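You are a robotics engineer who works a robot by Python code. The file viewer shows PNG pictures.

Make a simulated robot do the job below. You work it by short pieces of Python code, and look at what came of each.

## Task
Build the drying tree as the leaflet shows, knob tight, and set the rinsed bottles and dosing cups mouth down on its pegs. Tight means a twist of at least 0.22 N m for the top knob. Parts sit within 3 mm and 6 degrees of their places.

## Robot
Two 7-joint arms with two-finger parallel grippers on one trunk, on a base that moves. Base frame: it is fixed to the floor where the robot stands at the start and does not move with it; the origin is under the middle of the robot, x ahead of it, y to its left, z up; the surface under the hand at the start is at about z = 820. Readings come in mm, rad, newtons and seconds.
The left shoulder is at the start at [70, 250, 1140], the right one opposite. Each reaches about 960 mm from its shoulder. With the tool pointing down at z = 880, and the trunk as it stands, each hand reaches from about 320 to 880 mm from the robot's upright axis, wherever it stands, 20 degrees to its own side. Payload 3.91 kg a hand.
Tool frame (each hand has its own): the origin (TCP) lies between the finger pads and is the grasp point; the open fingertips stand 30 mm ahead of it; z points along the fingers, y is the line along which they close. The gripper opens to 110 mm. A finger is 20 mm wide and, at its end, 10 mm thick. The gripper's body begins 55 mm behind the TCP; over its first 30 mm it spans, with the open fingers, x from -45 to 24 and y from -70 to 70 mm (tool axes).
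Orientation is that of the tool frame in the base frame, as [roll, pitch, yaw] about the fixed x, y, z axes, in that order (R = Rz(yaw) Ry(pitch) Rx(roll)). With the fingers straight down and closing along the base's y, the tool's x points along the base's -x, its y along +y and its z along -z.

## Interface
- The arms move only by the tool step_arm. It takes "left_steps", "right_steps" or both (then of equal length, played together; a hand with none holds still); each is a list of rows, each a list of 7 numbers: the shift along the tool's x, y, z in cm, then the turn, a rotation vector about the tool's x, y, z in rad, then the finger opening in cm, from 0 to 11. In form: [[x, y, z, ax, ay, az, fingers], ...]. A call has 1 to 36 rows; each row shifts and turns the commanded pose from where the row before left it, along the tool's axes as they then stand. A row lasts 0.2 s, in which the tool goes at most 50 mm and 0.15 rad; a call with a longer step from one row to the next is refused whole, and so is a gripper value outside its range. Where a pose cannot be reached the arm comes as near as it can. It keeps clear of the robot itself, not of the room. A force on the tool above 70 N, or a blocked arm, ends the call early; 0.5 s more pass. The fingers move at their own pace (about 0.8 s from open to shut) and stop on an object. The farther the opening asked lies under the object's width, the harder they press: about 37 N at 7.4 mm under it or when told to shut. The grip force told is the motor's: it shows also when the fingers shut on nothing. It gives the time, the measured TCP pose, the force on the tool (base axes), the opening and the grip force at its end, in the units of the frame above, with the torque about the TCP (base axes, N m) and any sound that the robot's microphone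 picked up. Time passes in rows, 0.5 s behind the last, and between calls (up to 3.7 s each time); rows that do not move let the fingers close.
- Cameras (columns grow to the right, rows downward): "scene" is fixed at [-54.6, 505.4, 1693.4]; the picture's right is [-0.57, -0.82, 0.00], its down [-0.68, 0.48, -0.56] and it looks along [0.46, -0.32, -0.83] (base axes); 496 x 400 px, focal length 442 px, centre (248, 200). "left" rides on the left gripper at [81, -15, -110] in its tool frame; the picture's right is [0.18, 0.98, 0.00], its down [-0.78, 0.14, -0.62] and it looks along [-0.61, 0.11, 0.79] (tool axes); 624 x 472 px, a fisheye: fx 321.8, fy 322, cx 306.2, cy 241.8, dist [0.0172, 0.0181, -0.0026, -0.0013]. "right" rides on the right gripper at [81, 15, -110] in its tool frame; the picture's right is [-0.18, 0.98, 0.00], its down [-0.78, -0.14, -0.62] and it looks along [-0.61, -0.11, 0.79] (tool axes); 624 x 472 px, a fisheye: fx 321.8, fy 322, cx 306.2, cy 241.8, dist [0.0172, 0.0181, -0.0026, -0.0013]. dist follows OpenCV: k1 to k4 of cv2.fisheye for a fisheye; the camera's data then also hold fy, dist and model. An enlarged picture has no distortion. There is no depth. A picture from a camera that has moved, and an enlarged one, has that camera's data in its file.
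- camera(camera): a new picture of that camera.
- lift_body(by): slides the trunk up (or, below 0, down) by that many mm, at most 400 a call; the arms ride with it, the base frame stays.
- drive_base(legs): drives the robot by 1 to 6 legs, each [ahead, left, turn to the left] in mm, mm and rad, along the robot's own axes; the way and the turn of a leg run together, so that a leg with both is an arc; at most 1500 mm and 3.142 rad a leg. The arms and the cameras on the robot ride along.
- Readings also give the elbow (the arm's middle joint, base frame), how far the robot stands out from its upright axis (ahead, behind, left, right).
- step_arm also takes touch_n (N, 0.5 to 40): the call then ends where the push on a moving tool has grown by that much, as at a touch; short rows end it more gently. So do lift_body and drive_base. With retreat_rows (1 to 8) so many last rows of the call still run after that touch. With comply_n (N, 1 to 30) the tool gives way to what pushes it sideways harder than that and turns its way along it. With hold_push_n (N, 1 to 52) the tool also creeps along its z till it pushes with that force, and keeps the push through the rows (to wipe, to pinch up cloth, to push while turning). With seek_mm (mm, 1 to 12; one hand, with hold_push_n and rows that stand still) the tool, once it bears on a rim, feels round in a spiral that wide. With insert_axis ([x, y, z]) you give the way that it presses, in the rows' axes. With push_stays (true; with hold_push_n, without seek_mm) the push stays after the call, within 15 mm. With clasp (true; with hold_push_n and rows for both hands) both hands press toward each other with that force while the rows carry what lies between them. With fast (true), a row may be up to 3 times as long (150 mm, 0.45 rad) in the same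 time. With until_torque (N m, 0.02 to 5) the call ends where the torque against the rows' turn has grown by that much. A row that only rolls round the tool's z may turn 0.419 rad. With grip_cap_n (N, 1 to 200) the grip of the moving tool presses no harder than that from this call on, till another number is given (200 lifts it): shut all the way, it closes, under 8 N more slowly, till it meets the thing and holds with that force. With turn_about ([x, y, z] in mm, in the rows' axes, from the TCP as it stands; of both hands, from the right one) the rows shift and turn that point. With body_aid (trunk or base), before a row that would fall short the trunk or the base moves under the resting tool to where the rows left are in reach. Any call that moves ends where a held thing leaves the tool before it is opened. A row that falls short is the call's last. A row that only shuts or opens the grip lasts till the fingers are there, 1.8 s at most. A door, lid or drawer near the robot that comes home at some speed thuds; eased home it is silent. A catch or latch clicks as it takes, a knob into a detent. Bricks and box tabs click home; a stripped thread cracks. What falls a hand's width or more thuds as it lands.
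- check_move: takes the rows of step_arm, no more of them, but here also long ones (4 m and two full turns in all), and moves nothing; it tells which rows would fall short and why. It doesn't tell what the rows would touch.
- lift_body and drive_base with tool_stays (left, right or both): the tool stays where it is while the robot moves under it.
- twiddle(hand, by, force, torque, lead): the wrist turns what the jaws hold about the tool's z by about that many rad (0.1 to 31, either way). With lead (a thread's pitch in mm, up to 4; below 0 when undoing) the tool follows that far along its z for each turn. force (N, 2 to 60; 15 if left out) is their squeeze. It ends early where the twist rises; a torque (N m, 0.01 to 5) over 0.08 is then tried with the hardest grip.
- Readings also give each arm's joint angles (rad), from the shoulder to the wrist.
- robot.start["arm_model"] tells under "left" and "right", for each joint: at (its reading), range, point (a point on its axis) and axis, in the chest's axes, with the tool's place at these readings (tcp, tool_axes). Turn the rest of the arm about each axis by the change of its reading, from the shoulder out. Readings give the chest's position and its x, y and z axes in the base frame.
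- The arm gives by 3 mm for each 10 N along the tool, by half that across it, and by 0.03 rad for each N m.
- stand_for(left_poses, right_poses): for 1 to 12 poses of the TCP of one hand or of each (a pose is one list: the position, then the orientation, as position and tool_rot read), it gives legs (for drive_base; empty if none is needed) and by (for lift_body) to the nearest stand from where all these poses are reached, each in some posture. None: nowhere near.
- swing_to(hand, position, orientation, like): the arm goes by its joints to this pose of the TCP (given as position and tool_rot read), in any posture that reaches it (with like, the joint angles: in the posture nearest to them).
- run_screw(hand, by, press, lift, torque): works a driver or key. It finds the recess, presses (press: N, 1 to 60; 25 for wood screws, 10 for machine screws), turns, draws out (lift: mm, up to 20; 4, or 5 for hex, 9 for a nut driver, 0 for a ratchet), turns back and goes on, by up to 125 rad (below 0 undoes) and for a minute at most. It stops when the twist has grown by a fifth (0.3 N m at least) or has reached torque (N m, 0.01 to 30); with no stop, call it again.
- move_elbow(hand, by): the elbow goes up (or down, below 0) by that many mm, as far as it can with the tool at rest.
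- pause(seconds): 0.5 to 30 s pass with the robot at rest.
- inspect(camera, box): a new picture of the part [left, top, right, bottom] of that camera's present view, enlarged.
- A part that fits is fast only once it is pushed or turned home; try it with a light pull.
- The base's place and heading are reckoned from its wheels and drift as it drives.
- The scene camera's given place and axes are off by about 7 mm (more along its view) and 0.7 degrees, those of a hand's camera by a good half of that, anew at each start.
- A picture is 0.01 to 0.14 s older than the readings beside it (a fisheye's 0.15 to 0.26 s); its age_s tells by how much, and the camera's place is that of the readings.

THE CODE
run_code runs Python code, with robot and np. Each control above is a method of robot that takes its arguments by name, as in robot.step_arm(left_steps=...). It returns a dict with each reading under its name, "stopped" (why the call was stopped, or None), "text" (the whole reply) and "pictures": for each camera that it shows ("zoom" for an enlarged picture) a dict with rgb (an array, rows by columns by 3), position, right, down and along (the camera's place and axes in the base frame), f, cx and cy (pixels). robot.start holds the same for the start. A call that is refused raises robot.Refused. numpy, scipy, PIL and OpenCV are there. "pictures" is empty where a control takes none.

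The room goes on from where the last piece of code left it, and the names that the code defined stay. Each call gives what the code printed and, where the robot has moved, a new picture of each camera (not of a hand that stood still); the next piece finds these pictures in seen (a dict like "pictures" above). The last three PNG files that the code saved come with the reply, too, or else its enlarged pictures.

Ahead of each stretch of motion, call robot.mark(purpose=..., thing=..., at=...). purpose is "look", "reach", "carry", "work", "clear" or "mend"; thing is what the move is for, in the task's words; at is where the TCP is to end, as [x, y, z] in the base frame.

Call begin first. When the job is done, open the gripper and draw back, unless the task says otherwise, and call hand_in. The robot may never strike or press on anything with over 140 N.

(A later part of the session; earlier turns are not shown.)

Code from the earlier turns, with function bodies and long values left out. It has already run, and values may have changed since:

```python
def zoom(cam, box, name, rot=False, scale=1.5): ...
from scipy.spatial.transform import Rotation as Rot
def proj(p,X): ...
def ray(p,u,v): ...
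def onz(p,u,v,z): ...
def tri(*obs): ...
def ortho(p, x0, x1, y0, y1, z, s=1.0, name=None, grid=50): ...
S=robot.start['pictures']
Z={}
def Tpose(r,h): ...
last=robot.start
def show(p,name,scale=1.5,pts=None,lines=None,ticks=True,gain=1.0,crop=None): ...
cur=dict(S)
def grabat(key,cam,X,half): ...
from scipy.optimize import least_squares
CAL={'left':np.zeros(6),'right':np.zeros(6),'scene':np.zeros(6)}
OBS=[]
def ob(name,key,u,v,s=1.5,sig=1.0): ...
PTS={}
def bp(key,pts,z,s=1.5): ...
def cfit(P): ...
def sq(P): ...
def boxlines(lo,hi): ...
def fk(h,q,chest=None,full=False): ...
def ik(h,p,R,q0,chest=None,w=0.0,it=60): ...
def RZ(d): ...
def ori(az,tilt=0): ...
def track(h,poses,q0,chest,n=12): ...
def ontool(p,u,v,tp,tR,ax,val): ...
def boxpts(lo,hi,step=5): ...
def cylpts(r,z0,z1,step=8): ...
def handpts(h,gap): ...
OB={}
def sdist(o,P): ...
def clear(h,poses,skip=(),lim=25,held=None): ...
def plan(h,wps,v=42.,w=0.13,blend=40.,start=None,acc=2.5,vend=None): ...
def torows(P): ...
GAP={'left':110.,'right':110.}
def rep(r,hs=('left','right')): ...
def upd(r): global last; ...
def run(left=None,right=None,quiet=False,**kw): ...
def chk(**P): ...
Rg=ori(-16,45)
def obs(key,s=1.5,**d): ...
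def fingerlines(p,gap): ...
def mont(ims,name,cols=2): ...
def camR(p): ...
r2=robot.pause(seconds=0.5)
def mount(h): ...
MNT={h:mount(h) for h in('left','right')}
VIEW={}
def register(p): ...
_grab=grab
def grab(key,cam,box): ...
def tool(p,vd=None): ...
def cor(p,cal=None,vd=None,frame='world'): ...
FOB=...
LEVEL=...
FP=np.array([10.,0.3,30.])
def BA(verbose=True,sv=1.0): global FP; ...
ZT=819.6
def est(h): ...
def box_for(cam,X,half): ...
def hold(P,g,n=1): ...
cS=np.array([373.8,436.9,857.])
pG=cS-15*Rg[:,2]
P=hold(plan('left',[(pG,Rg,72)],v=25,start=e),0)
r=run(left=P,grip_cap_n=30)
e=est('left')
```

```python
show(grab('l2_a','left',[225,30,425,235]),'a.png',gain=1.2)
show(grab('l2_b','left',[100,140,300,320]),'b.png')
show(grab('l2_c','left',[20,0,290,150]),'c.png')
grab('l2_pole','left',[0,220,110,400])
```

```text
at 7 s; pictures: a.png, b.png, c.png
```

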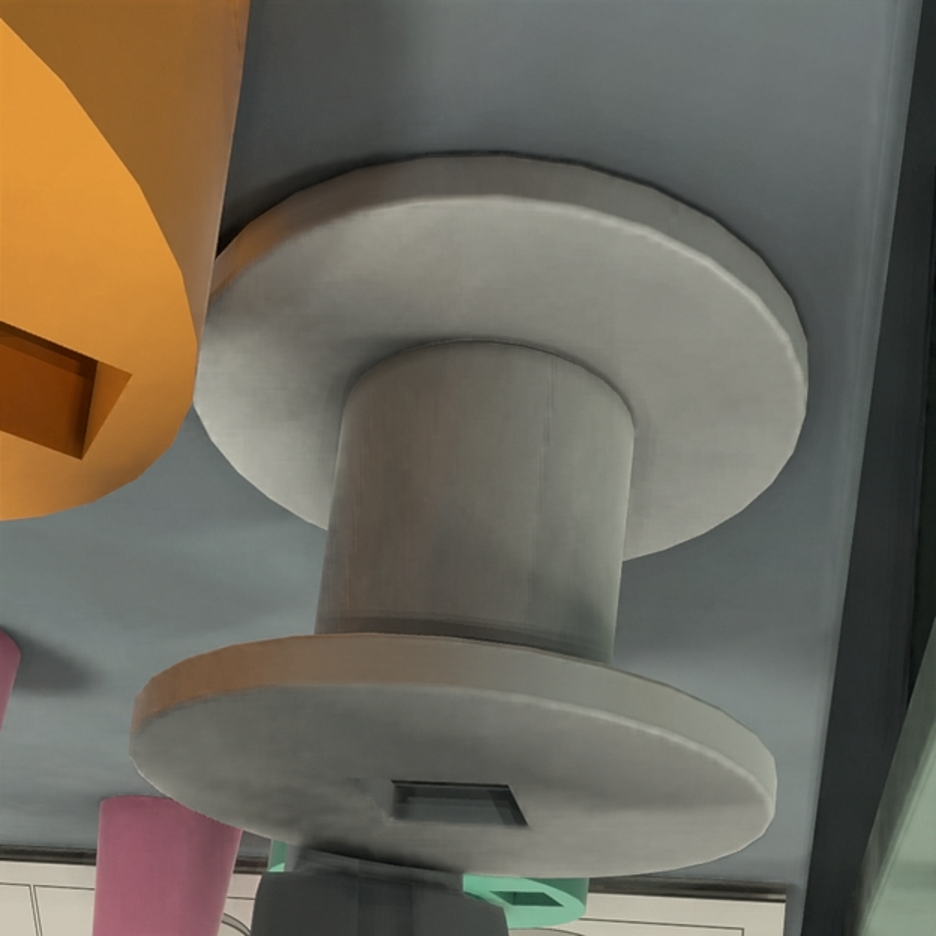

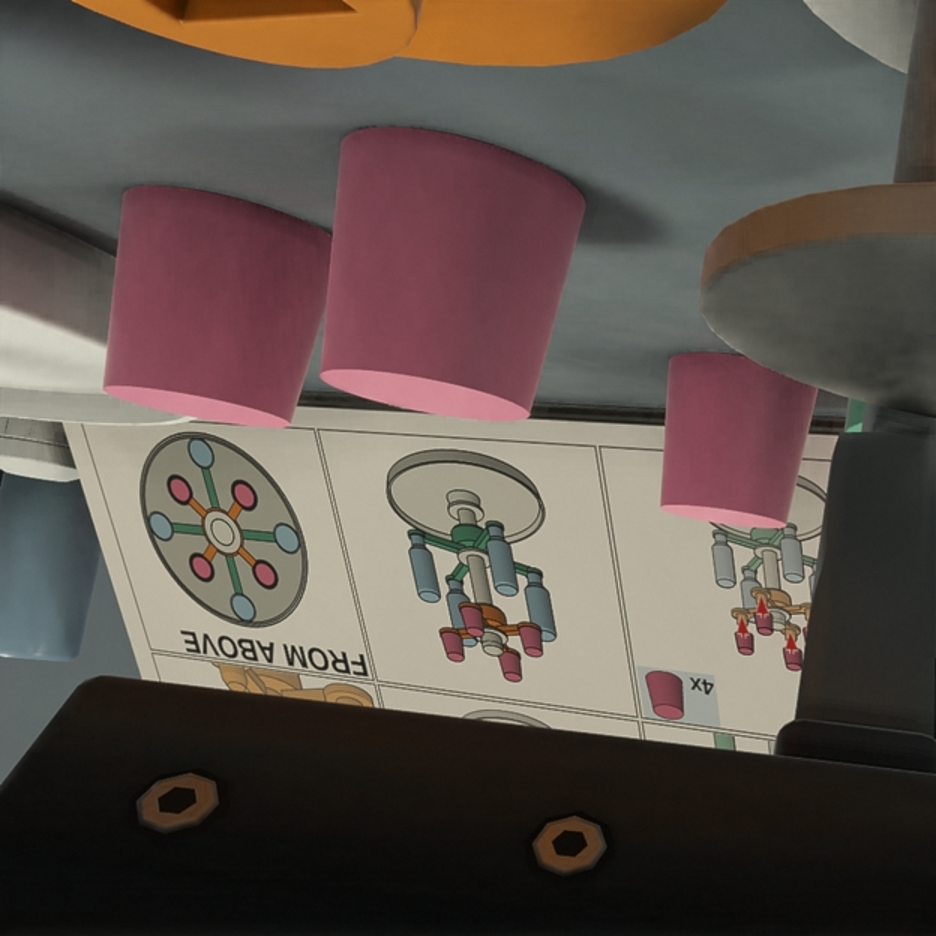

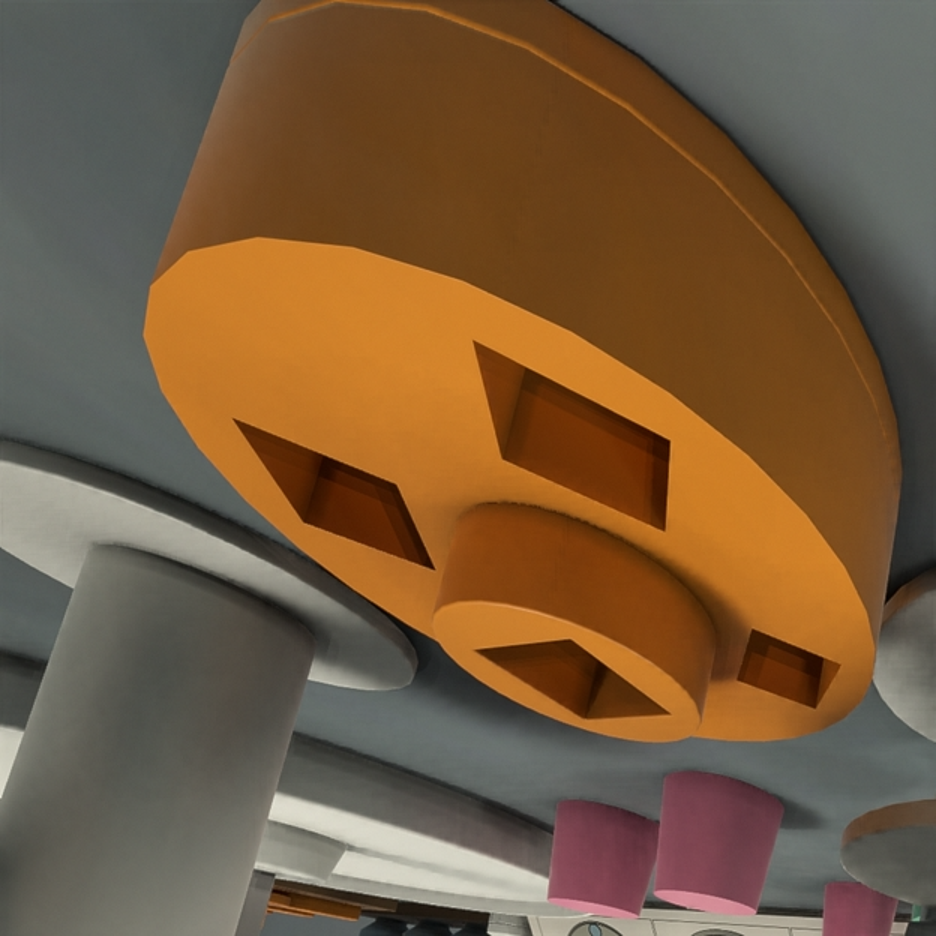

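```python
show(Z['l2_pole'],'a.png')
show(Z['l_green'],'b.png')
obs('l2_b',L01=(316,430),L02=(598,446),L11=(378,683),L12=(640,720))
obs('l2_a',hlNR=(484,893),hlNL=(545,894),hlFL=(563,907),hlFR=(510,905))
obs('l2_c',oNR=(476,650),oNL=(570,639),oFL=(671,714),oFR=(585,717))
obs('s_parts',2,oFR=(526,612),oNR=(552,640),oNL=(523,666),oFL=(494,640))
BA(verbose='o')
print(tool(Z['l2_a'])[0])
print('top',cfit(bp('l2_a',[(130,740),(200,697),(300,683),(480,688),(650,724),(745,762),(776,805),(750,850),(650,875),(500,873),(300,842),(190,805)],859)))
print('bot',cfit(bp('l2_a',[(250,265),(330,220),(420,197),(520,197),(620,217),(710,262),(775,322),(808,400),(780,480),(700,535),(260,488),(205,425)],823.6)))
print(sq(bp('l2_a',[(510,786),(528,826),(390,821),(345,778)],859)))
```

```text
r1 d [0.2 1.5 0.4] [ 0.05 -0.02 -0.07] true-read [-1.  -1.5 -0.4]
l0 d [ 0.1 -0.8  0.3] [-0.11 -0.05 -0.03] true-read [-0.2 -0.5  0.5]
l2 d [-1.1 -1.6 -0.3] [-0.01  0.08 -0.01] true-read [ 1.2 -0.3  1.9]
l3 d [ 0.5  1.3 -1.2] [0.01 0.02 0.09] true-read [1.  0.6 0.6]
finger [ 9.749  1.086 29.828]
left [2.19 1.04 0.87] [0.03 0.32 0.18] sd [0.64 0.38 0.96] [0.11 0.14 0.09]
right [-2.38 -0.37  3.93] [ 0.03 -0.18 -0.01] sd [0.64 0.48 0.9 ] [0.14 0.17 0.11]
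scene [-5.78  3.96  2.4 ] [ 0.43 -0.52  0.77] sd [2.47 2.03 2.37] [0.1  0.15 0.11]
finger res [[-0.0, -1.0], [1.0, -1.0], [-4.0, -2.0], [1.0, 4.0], [1.0, -1.0], [0.0, -1.0], [1.0, 4.0], [1.0, 0.0], [-0.0, 2.0], [-1.0, 2.0], [0.0, -7.0]]
L11 [613.3 209.5 907. ] [6.0, 1.4, 0.5]
L13 [580.4 408.3 908. ] [1.1, 2.7, 1.4, 6.2]
oNR [277.  397.9 853.7] [0.1, 0.5]
oNL [275.6 410.1 853.3] [0.1, 0.7]
oFL [287.6 413.2 854.1] [0.0, 0.2]
oFR [289.8 399.8 853.6] [0.1, 0.4]
[361.489 438.272 870.419]
top (array([332.165, 449.243]), np.float64(28.673313624011755), array([ 0.422,  0.105, -0.052,  0.094, -0.26 ,  0.016, -0.651,  0.247,  1.109, -0.614, -0.678,  0.211]))
bot (array([330.098, 449.084]), np.float64(27.913121261971853), array([-0.242, -0.031,  0.274,  0.215,  0.159, -0.24 , -0.384, -0.021,  0.302, -0.038, -0.052,  0.049]))
(array([333.1, 448.3, 859. ]), array([12.7, 13.8, 13.8, 14.6]), np.float64(7.0))
at 7 s; pictures: a.png, b.png
```

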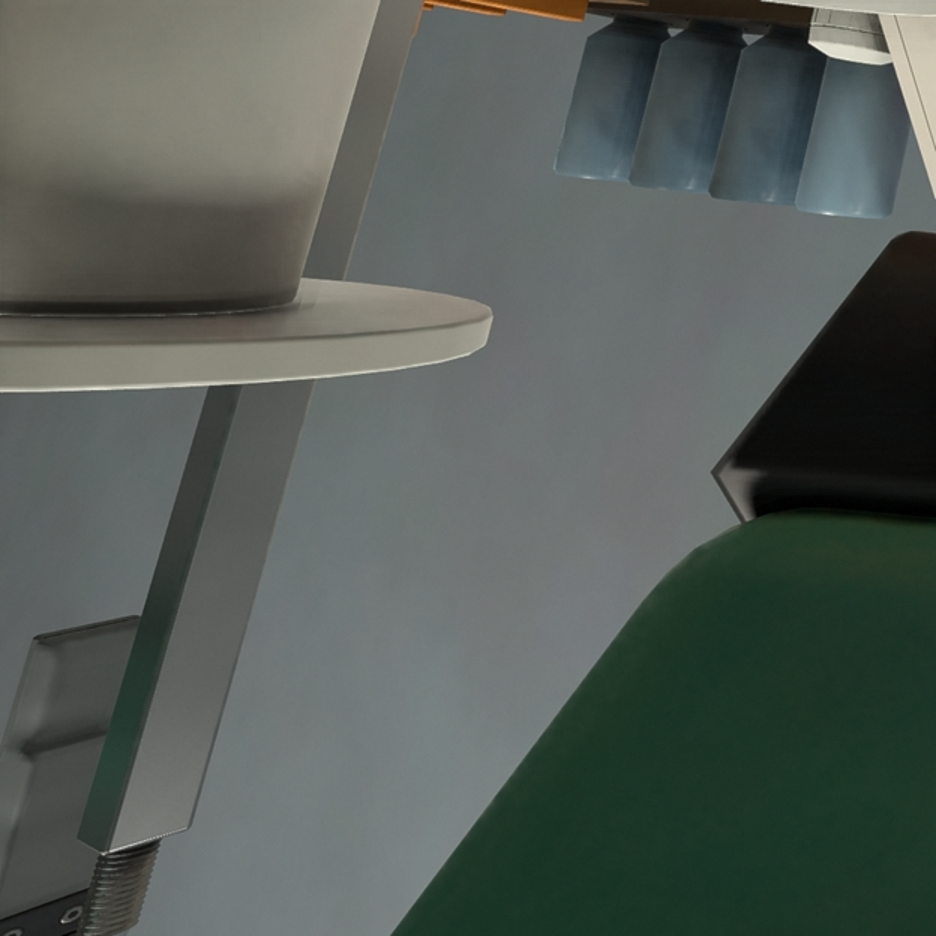

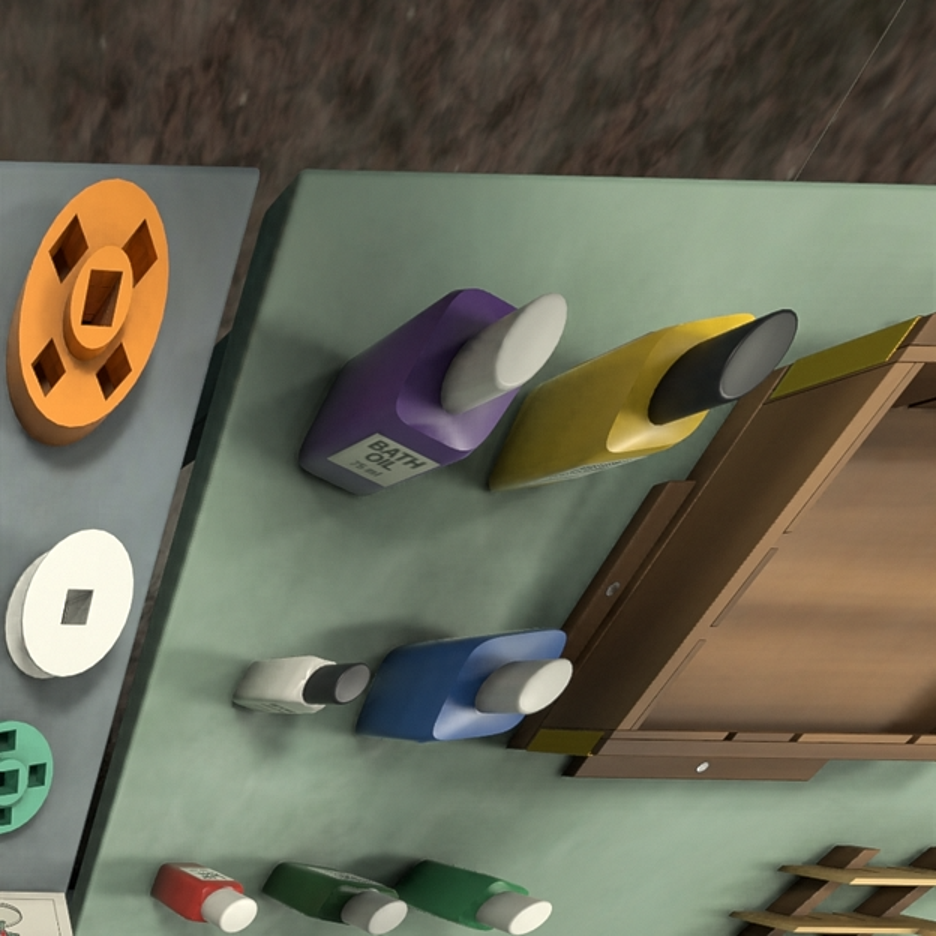

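```python
show(grab('l2_h','left',[295,170,355,230]),'a.png',gain=1.5)
# boss geometry from the scene picture with the hand in view l2
p=cor(Z['s_parts']); tp,tR=tool(Z['l1_sp'])
for uv in [(183,343),(293,314),(186,378),(302,350)]: print('boss',ontool(p,uv[0]/2,uv[1]/2,tp,tR,0,-45).round(0))
```

```text
boss [-45.  14. -66.]
boss [-45. -16. -69.]
boss [ -45.   13. -102.]
boss [ -45.  -17. -107.]
at 7 s; pictures: a.png
```

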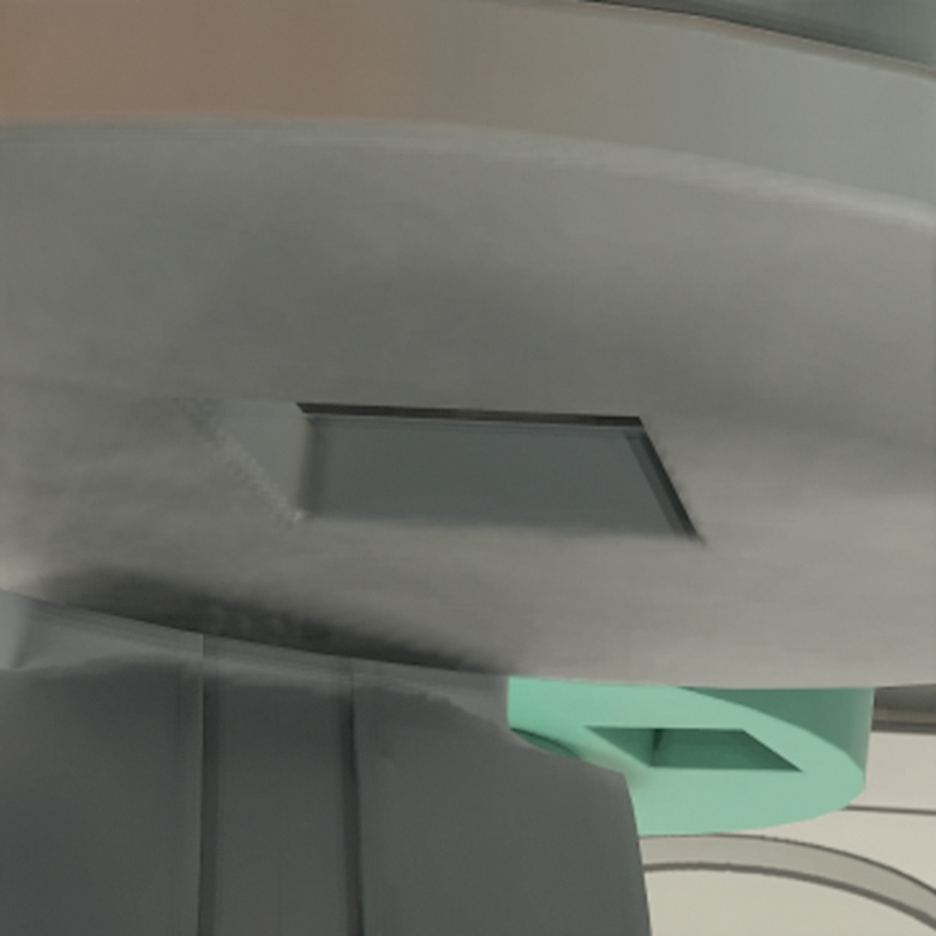

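```python
for z in(859,859.6,860): print(sq(bp('l2_h',[(180,399),(640,416),(707,547),(298,522)],z)))
cS=np.array([330.3,449.1,857.3]); OB['spool']=('cyl',330.3,449.1,28,ZT,859.5)
OB['ohub']=('cyl',282.5,405.2,31,ZT,843.5); OB['ohubb']=('cyl',282.5,405.2,12.7,ZT,854)
Rg=ori(-10,45); pG=cS-7*Rg[:,2]
e=est('left'); print(e[0],pG)
P=[e,(e[0],e[1],36.),(e[0],e[1],70.)]
P=P+plan('left',[(pG,Rg,70)],v=20,start=P[-1])[1:]
print(clear('left',P[2:])); chk(left=P)
robot.mark(purpose='mend',thing='short spool',at=pG.tolist())
r=run(left=P)
e=est('left'); print(e[0],pG)
def circ(c,r,n=48): 
    a=np.linspace(0,2*np.pi,n+1); return np.array(c)+np.c_[r*np.cos(a),r*np.sin(a),0*a]
p=grab('l3_sp','left',[205,105,405,305])
show(p,'a.png',gain=1.3,lines=[proj(cor(p),circ([330.3,449.1,z],27.9)) for z in (823.6,859.5)]+fingerlines(p,70))
```

```text
(array([333.2, 448.4, 859. ]), array([14.1, 14.4, 13.9, 13.6]), np.float64(6.1))
(array([331.1, 448.7, 859.6]), array([13.8, 14.1, 13.6, 13.3]), np.float64(6.1))
(array([329.6, 448.9, 860. ]), array([13.6, 13.9, 13.4, 13.2]), np.float64(6.1))
[361.489 438.272 870.419] [325.425 449.96  862.25 ]
[(2.0, 'gtable', 'finger', 5), (5.5, 'ohub', 'finger', 5), (5.6, 'spool', 'finger', 3), (10.4, 'ohubb', 'finger', 5), (12.7, 'purple', 'body', 3), (14.4, 'table', 'finger', 5), (16.8, 'purple', 'finger', 5), (23.8, 'c2', 'finger', 0)]
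every row is in reach
t 10.0 stopped: None
  left [324.7, 450.5, 861.8] [-3.135, 0.789, 2.973] F [0.5, 0.0, -0.1] T [0.04, 0.02, 0.02] gap 70.1 grip 0.0 
    q [1.445, 2.117, -2.054, 2.484, 0.663, -0.435, 0.614] elb [-122.4, 599.8, 1150.3]
  | left joints allow a turn about the tool's z of: [5.934, -3.142]
[324.688 450.62  862.53 ] [325.425 449.96  862.25 ]
at 10 s; pictures: scene, left, a.png
```

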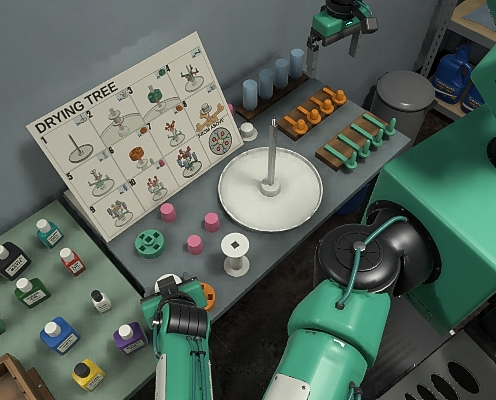

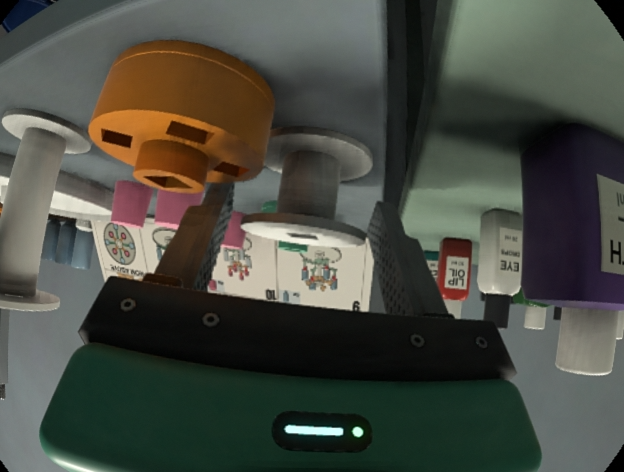

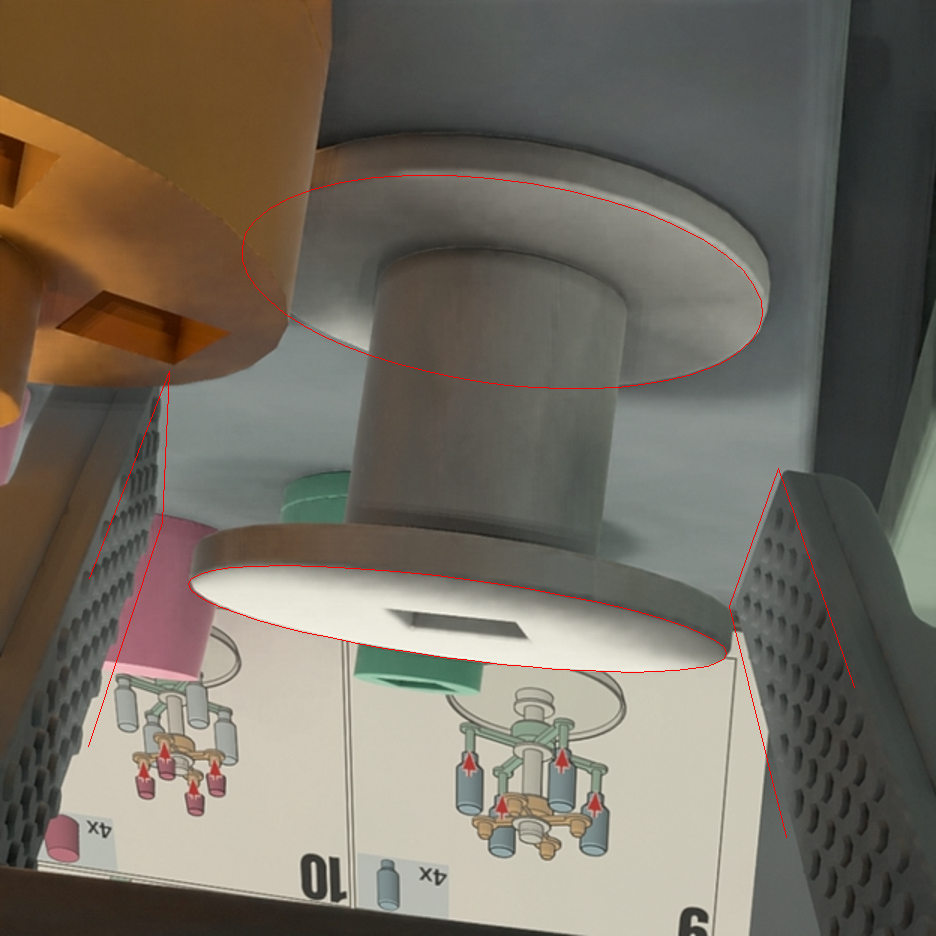

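```python
robot.mark(purpose='reach',thing='short spool',at=pG.tolist())
r=run(left=[[0,0,0,0,0,0,6.0],[0,0,0,0,0,0,5.2]])
e=est('left')
p=grab('l3_sp2','left',[205,105,405,305])
show(p,'a.png',gain=1.3,lines=[proj(cor(p),circ([330.3,449.1,z],27.9)) for z in (823.6,859.5)])
```

```text
t 11.1 stopped: None
  left [324.7, 450.1, 861.7] [-3.135, 0.789, 2.973] F [-0.7, -0.3, 0.0] T [-0.03, 0.01, 0.02] gap 53.7 grip 9.5 
    q [1.445, 2.115, -2.054, 2.484, 0.661, -0.436, 0.616] elb [-121.7, 600.7, 1150.5]
  | left_mean force: [0.19, 0.27, 0.33]
  | right_mean force: [-0.23, -0.14, -0.1]
  | left joints allow a turn about the tool's z of: [5.934, -3.142]
at 11 s; pictures: scene, left, a.png
```

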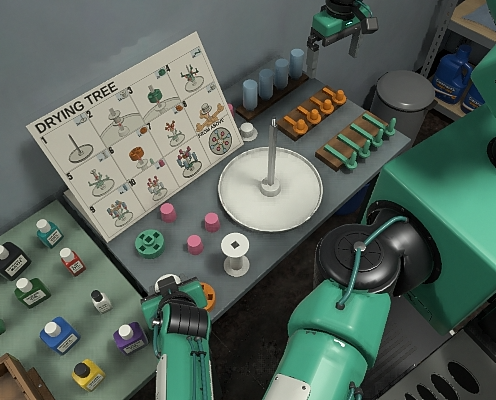

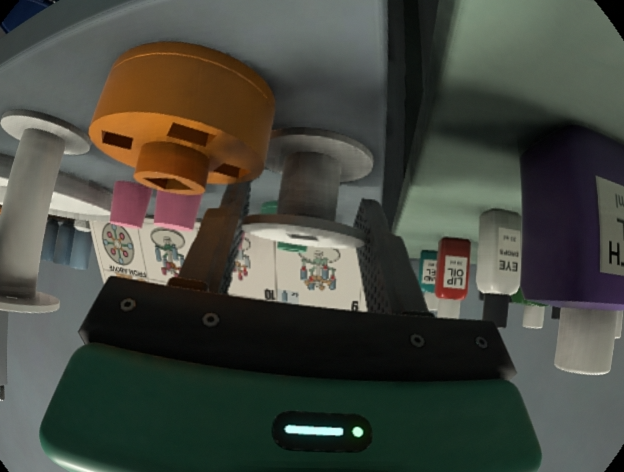

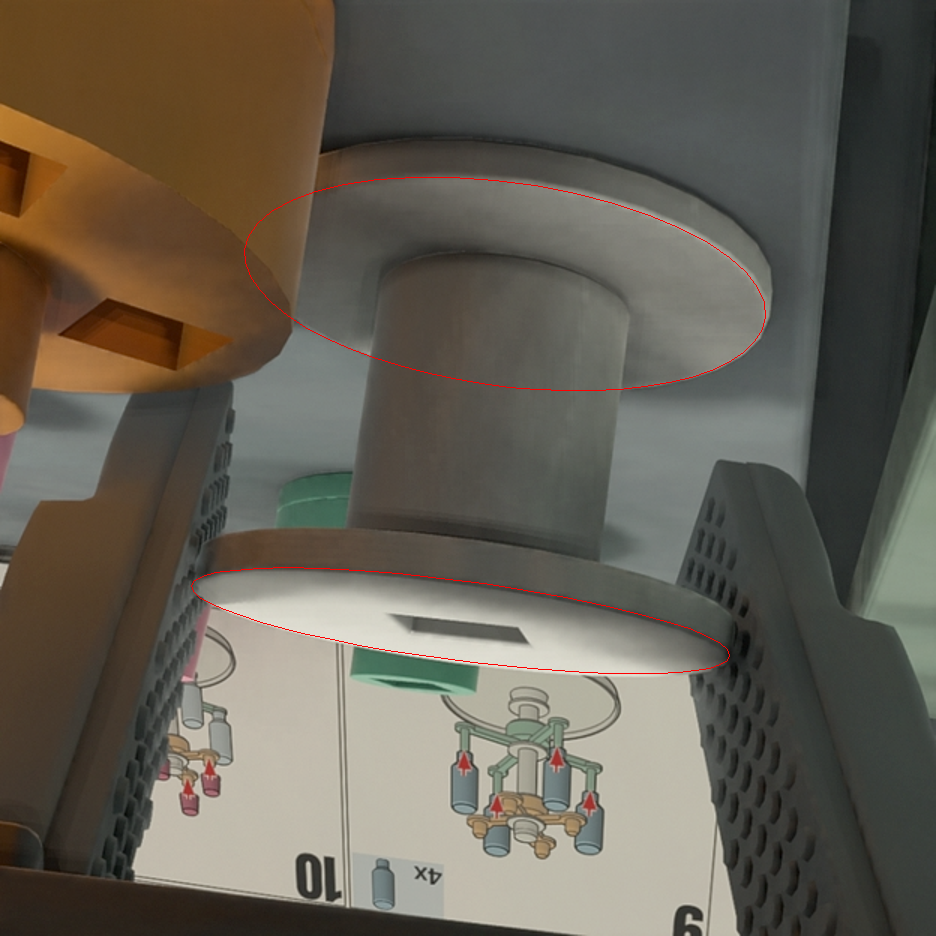

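```python
def heldcyl(tp,tR,c,r,z0,z1):
    W=cylpts(r,z0,z1,max((z1-z0)/4,1))+[c[0],c[1],0]; return (W-tp)@tR
e=est('left'); GAP['left']=52.; e=(e[0],e[1],52.)
H=heldcyl(e[0],e[1],cS,28,ZT,859.5); hS=e[1].T@(cS-e[0]); print(hS)
POLE=np.array([427.3,123.5])
Rp=ori(-96.6,45); pH=np.r_[POLE,1116]-Rp@hS
P=plan('left',[(e[0]+[6,-1,45],Rg,52),([385,420,1000],ori(-35,45),52),(pH+[-8,70,12],ori(-85,45),52),(pH,Rp,52)],start=e,v=40,w=0.12,blend=[25,60,35])
del OB['spool']
print(len(P),clear('left',P[1:],held=H)); chk(left=P)
robot.mark(purpose='carry',thing='short spool',at=pH.tolist())
r=run(left=P)
e=est('left'); print(e[0],pH)
show(grab('l4_sp','left',[205,40,415,270]),'a.png',gain=1.2)
show(grabat('s4_sp','scene',np.r_[POLE,1085],32),'b.png',2)
show(grab('r4_sp','right',[560,0,624,70]),'c.png')
```

```text
[-0.453 -0.172  7.644]
18 [(6.6, 'ohub', 'held', 0), (7.4, 'table', 'held', 0), (9.1, 'gtable', 'held', 0), (11.1, 'gtable', 'finger', 0), (13.1, 'purple', 'body', 0), (13.2, 'pole', 'held', 14), (13.4, 'ohub', 'finger', 0), (17.6, 'ohubb', 'finger', 0), (21.9, 'table', 'finger', 0), (24.9, 'ohubb', 'held', 0)]
every row is in reach
t 15.1 stopped: None
  left [429.8, 126.8, 1121.5] [-3.138, 0.782, 1.458] F [-0.3, 0.0, -0.1] T [0.0, 0.0, 0.02] gap 53.7 grip 9.4 
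    q [1.419, 0.979, -1.016, 2.189, 2.093, -1.26, -0.449] elb [307.6, 570.9, 1111.8]
  | left joints allow a turn about the tool's z of: [2.618, -3.665]
[ 429.199  127.831 1121.369] [ 428.129  129.168 1121.085]
at 15 s; pictures: scene, left, a.png, b.png, c.png
```

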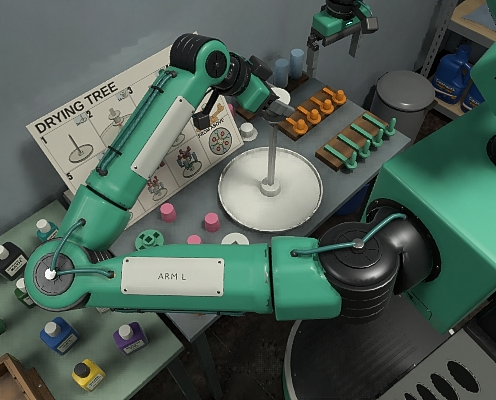

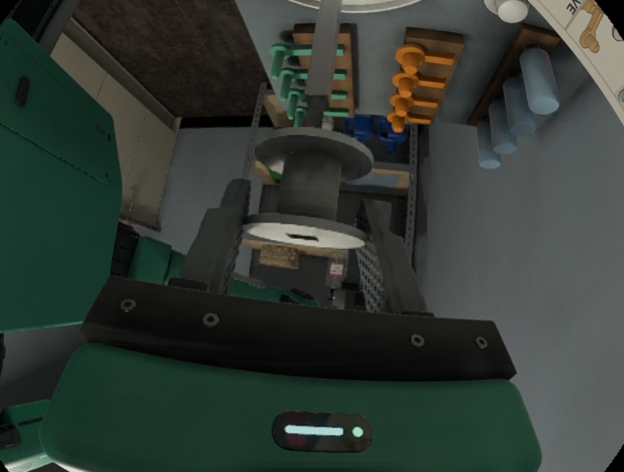

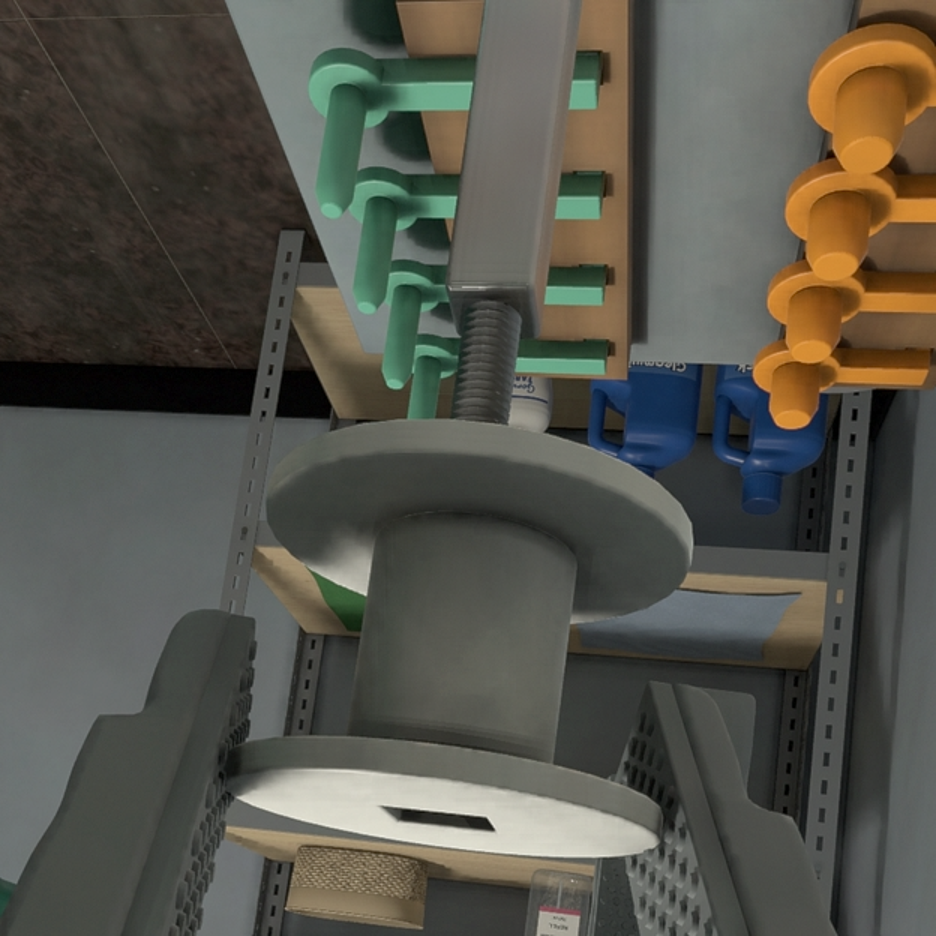

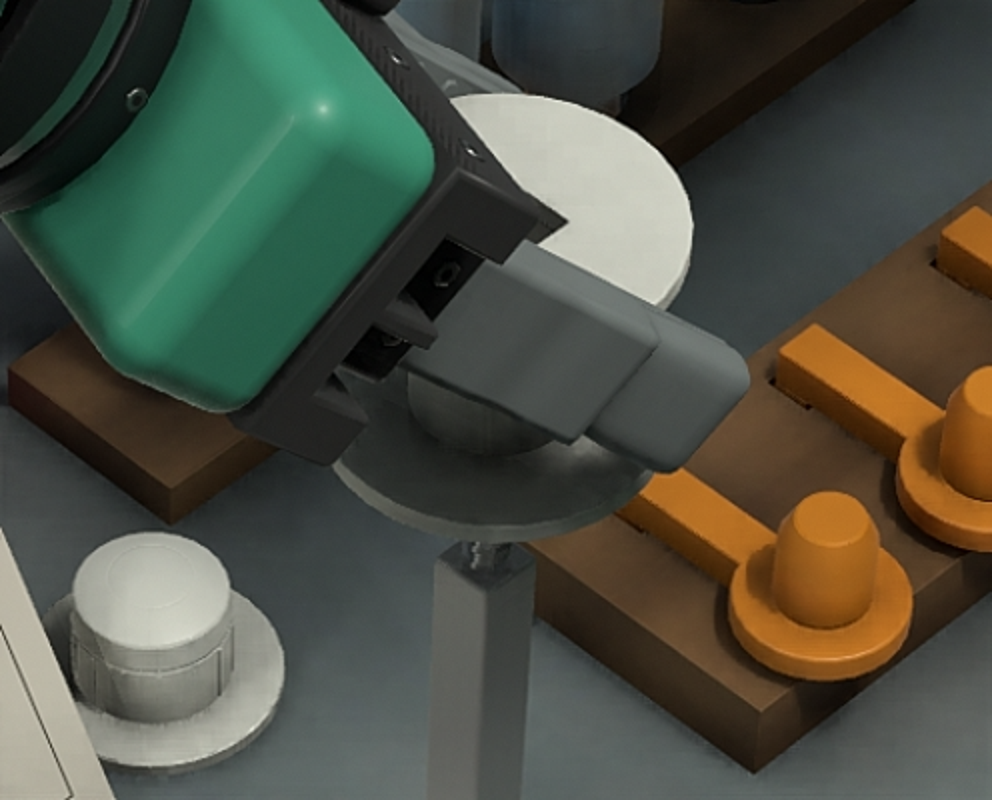

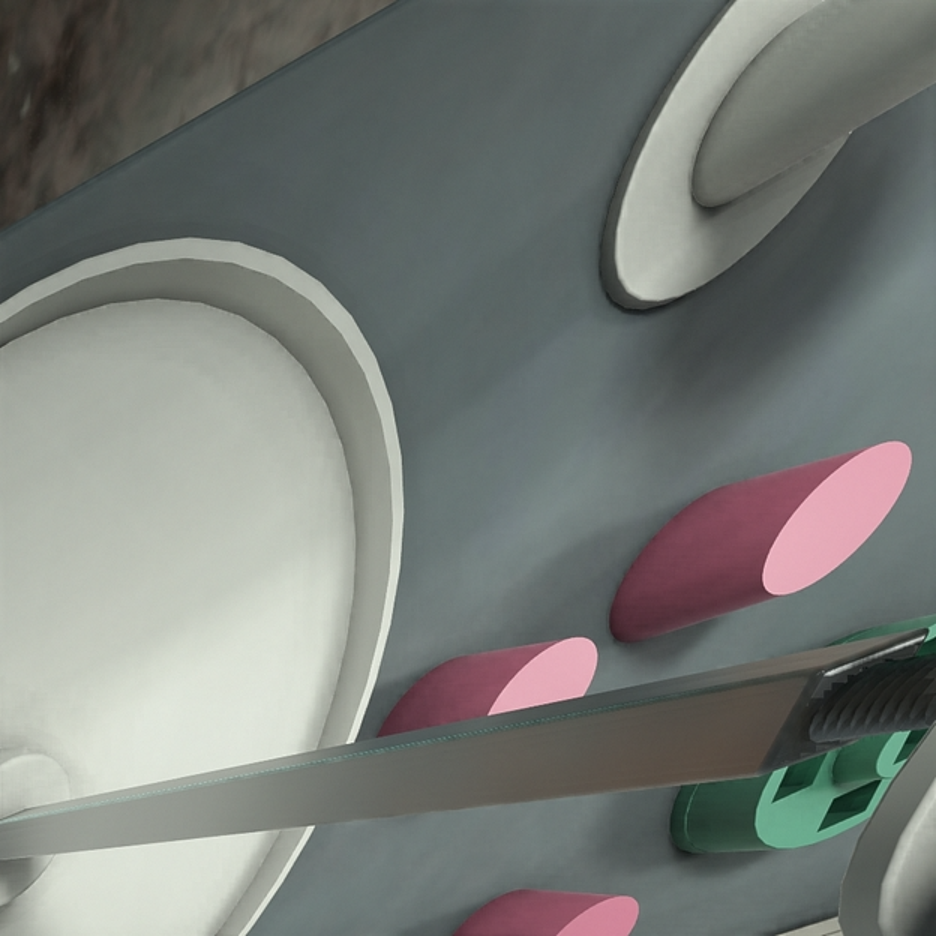

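```python
from scipy.ndimage import gaussian_filter, map_coordinates
def smooth(p):
    if '_sm' not in p: p['_sm']=np.stack([gaussian_filter(np.sqrt(p['rgb'][...,c].astype(float)+4)*16,1.0) for c in range(3)],-1)
    return p['_sm']
def edgefit(model,x0,keys,ws=(10,6,4,3),prior=None,frame='world',out=None,scale=1.5,xs=None,thr=1.0,gain=1.2):
    """model(x,key,campos)-> list of Nx3 curves"""
    x=np.array(x0,float); C={k:cor(Z[k],frame=frame) for k in keys}
    def pp(x,k):
        cs=model(x,k,np.asarray(C[k]['position'])); U=[proj(C[k],c) for c in cs]
        return U
    for w in ws:
        M={}
        for k in keys:
            U=pp(x,k); T=np.vstack([np.gradient(u,axis=0) for u in U]); U=np.vstack(U); N=np.c_[-T[:,1],T[:,0]]; N/=np.linalg.norm(N,axis=1)[:,None]+1e-9
            s=np.arange(-w-1,w+1.01,0.25); Q=U[:,None]+s[None,:,None]*N[:,None]-0.5; im=smooth(Z[k])
            V=np.stack([map_coordinates(im[...,c],[Q[...,1],Q[...,0]],order=1,mode='nearest') for c in range(3)],-1)
            G=np.linalg.norm(V[:,8:]-V[:,:-8],axis=-1)/2; ss=s[4:-4]; j=(G*np.exp(-.5*(ss/(1.2*w))**2)).argmax(1); g=G[np.arange(len(j)),j]
            ok=(g>thr)&(j>0)&(j<len(ss)-1)&(U[:,0]>3)&(U[:,1]>3)&(U[:,0]<im.shape[1]-3)&(U[:,1]<im.shape[0]-3)
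            M[k]=(U+ss[j][:,None]*N,N,ok,np.minimum(g/4,1))
        def res(x):
            o=[]
            for k in keys:
                E,N,ok,g=M[k]; o.append((((np.vstack(pp(x,k))-E)*N).sum(1)*g)[ok])
            if prior: o.append(prior(x))
            return np.concatenate(o)
        s=least_squares(res,x,loss='cauchy',f_scale=max(w/4,.8),x_scale='jac'); x=s.x
    sd=np.sqrt(np.diag(np.linalg.pinv(s.jac.T@s.jac)))
    print('fit',x.round(2),'sd',sd.round(2),'n',len(s.fun),'med',np.median(np.abs(s.fun)).round(2))
    if out:
        ims=[]
        for k in keys:
            im=show(Z[k],None,scale,lines=[(u,(255,0,0,200)) for u in pp(x,k)],gain=gain); ims.append(im)
        mont(ims,out,cols=min(2,len(ims)))
    return x
def frame(x,R0=np.eye(3)): return np.array(x[:3]),Rot.from_rotvec(np.radians([x[3],x[4],0])).as_matrix()@R0
def arc(c,R,z,r,cam,a0,a1,n=30,az=None):
    """arc about the axis; angles in deg from the side that faces the camera"""
    if az is None:
        d=R.T@(cam-c); az=np.arctan2(d[1],d[0])
    a=az+np.radians(np.linspace(a0,a1,n)); return c+np.c_[r*np.cos(a),r*np.sin(a),np.full(n,z)]@R.T
def sil(c,R,z0,z1,r0,r1,cam,side,n=15):
    d=R.T@(cam-c); a=np.arctan2(d[1],d[0])+side*np.arccos(min(1,(r0+r1)/2/np.hypot(d[0],d[1])))
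    z=np.linspace(z0,z1,n); r=np.linspace(r0,r1,n); return c+np.c_[r*np.cos(a),r*np.sin(a),z]@R.T
def line(a,b,n=12,m=0.08): return np.array(a)+np.linspace(m,1-m,n)[:,None]*(np.array(b)-np.array(a))
obs('l4_sp',pNL=(447,287),pFL=(529,288),Q1=(332,211),Q2=(367,307),Q3=(394,385),P1=(867,155),P2=(833,265),P3=(809,351),P4=(791,420),G3=(629,380))
obs('s4_sp',2,pNL=(485,593),pFL=(437,561),O2=(762,713),O2b=(756,771),P1=(833,514))
obs('l2_pole',pNR=(78,836),pNL=(105,855),pFL=(191,828))
BA(verbose='p')
def m_spool(x,k,cam):
    c,R=frame(x); r=x[5]
    if k[0]=='s': return [arc(c,R,0,r,cam,-75,45),arc(c,R,40,r,cam,110,200)]
    return [arc(c,R,0,r,cam,-70,70),arc(c,R,4,r,cam,85,115,8),arc(c,R,4,r,cam,-115,-85,8),arc(c,R,40,r,cam,-60,60),arc(c,R,40,r,cam,120,240),arc(c,R,36,r,cam,-60,60),sil(c,R,8,28,x[6],x[6],cam,1),sil(c,R,8,28,x[6],x[6],cam,-1)]
tp,tR=tool(Z['l4_sp']); c0=tp+tR@hS-[0,0,37.7]
x=edgefit(m_spool,np.r_[c0,0,0,27.9,13.9],['l4_sp','s4_sp'],out='a.png',scale=1.2,prior=lambda x:(x[5:7]-[27.9,13.9])/0.05)
print(c0,tp)
```

```text
r1 d [0.1 1.7 0.3] [ 0.06 -0.02 -0.07] true-read [-1.1 -1.3 -0.5]
l0 d [-0.  -0.6  0.2] [-0.09 -0.05 -0.03] true-read [-0.3 -0.4  0.5]
l2 d [-1.1 -1.5 -0.4] [0.01 0.06 0.01] true-read [ 1.1 -0.2  1.8]
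l3 d [ 0.5  1.4 -1.1] [-0.03  0.05  0.12] true-read [0.9 0.7 0.7]
l5 d [ 0.5 -0.7  0.1] [ 0.   -0.02 -0.05] true-read [-0.3  0.8 -0.1]
finger [ 9.734  1.004 29.859]
left [2.02 1.15 1.11] [0.05 0.34 0.2 ] sd [0.45 0.33 0.7 ] [0.09 0.09 0.08]
right [-2.47 -0.47  4.17] [ 0.   -0.19 -0.02] sd [0.52 0.46 0.7 ] [0.13 0.15 0.11]
scene [-5.55  3.61  2.08] [ 0.46 -0.52  0.77] sd [1.93 1.73 1.92] [0.08 0.11 0.1 ]
finger res [[-0.0, -1.0], [0.0, -1.0], [-4.0, -2.0], [1.0, 4.0], [1.0, -1.0], [0.0, -2.0], [1.0, 4.0], [1.0, 0.0], [-0.0, 2.0], [-1.0, 2.0], [0.0, -7.0]]
pNL [ 420.8  128.  1049.1] [0.5, 0.6, 0.4, 0.9, 0.4, 0.7, 1.7]
pNR [ 422.5  117.1 1049.1] [1.1, 1.4, 0.4, 1.3, 1.4]
pFL [ 431.4  129.9 1049.1] [1.4, 0.4, 0.1, 0.3, 1.0, 1.7]
L11 [613.3 209.8 906.9] [5.9, 1.6, 0.4]
L13 [580.3 408.4 907.9] [1.1, 2.8, 1.5, 6.3]
fit [ 428.97  121.96 1078.72    0.28   -0.24   27.67   13.52] sd [0.04 0.09 0.04 0.08 0.08 0.04 0.05] n 226 med 0.27
[ 428.605  121.948 1078.646] [ 429.452  127.599 1121.445]
at 15 s; pictures: a.png
```

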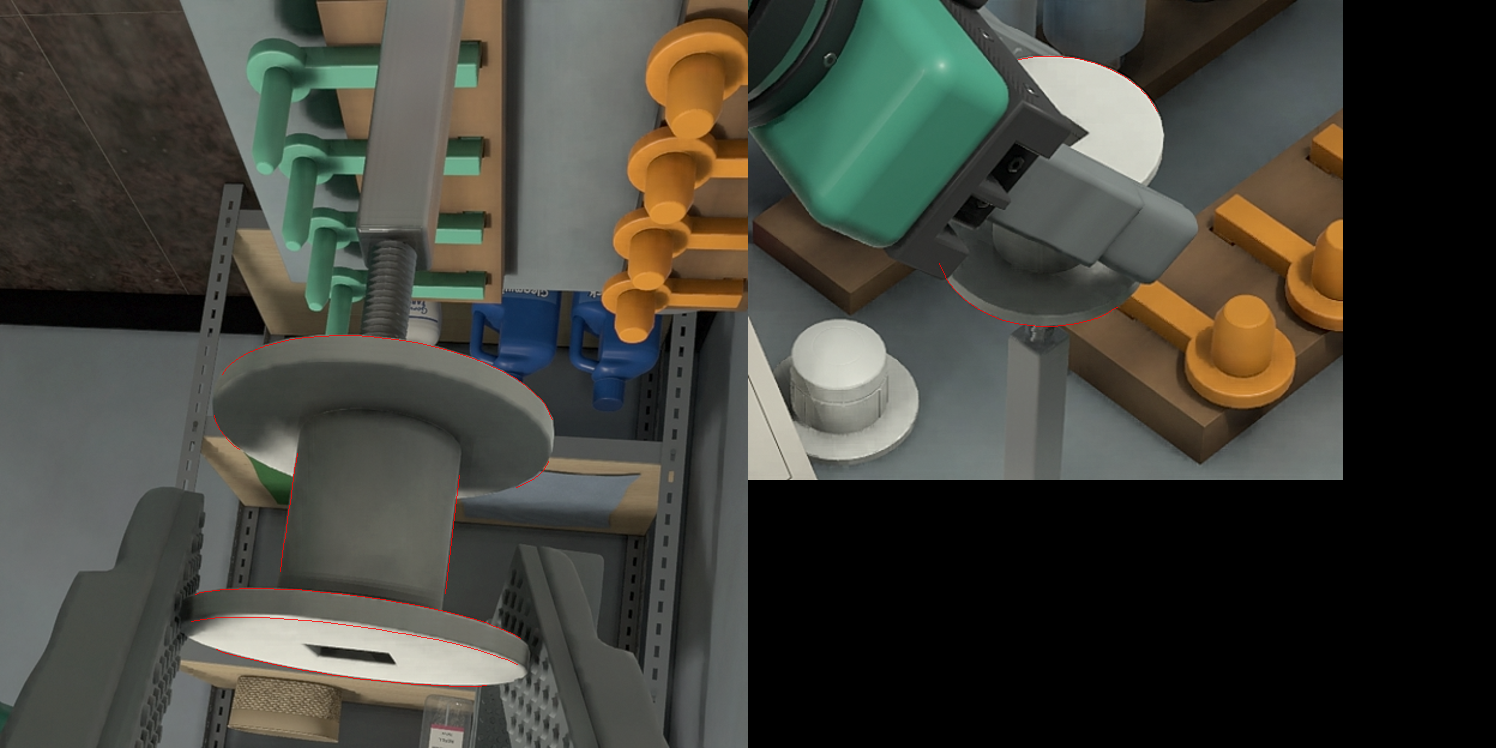

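```python
ZR={'l4_sp':(1012,1046),'l1_pole':(905,1040),'l2_pole':(925,1045),'s_pole':(850,1040),'r_pole':(850,1040),'l_pole':(850,1040),'s4_sp':(995,1042)}
def m_pole(x,k,cam):
    c,R=frame([x[0],x[1],1049,x[2],x[3]],RZ(x[4])); hw=x[5]/2; rc=x[6]
    d=R.T@(cam-c); az=np.arctan2(d[1],d[0]); out=[]
    for side in(1,-1):
        n=np.array([np.cos(az+side*np.pi/2*.98),np.sin(az+side*np.pi/2*.98)]); q=np.sign(n)*(hw-rc)+rc*n
        z0,z1=ZR[k]; out.append(line(c+R@np.r_[q,z0-1049],c+R@np.r_[q,z1-1049],25,0))
    return out
xp=edgefit(m_pole,[427,123.5,0,0,9.5,11.6,.7],list(ZR),ws=(5,4,3),out='a.png',scale=.75,prior=lambda x:np.array([(x[6]-.7)/.3]))
```

```text
fit [427.13 123.4   -0.39  -0.11   9.09  12.11   1.51] sd [0.05 0.11 0.11 0.04 0.73 0.23 0.53] n 341 med 0.44
at 15 s; pictures: a.png
```

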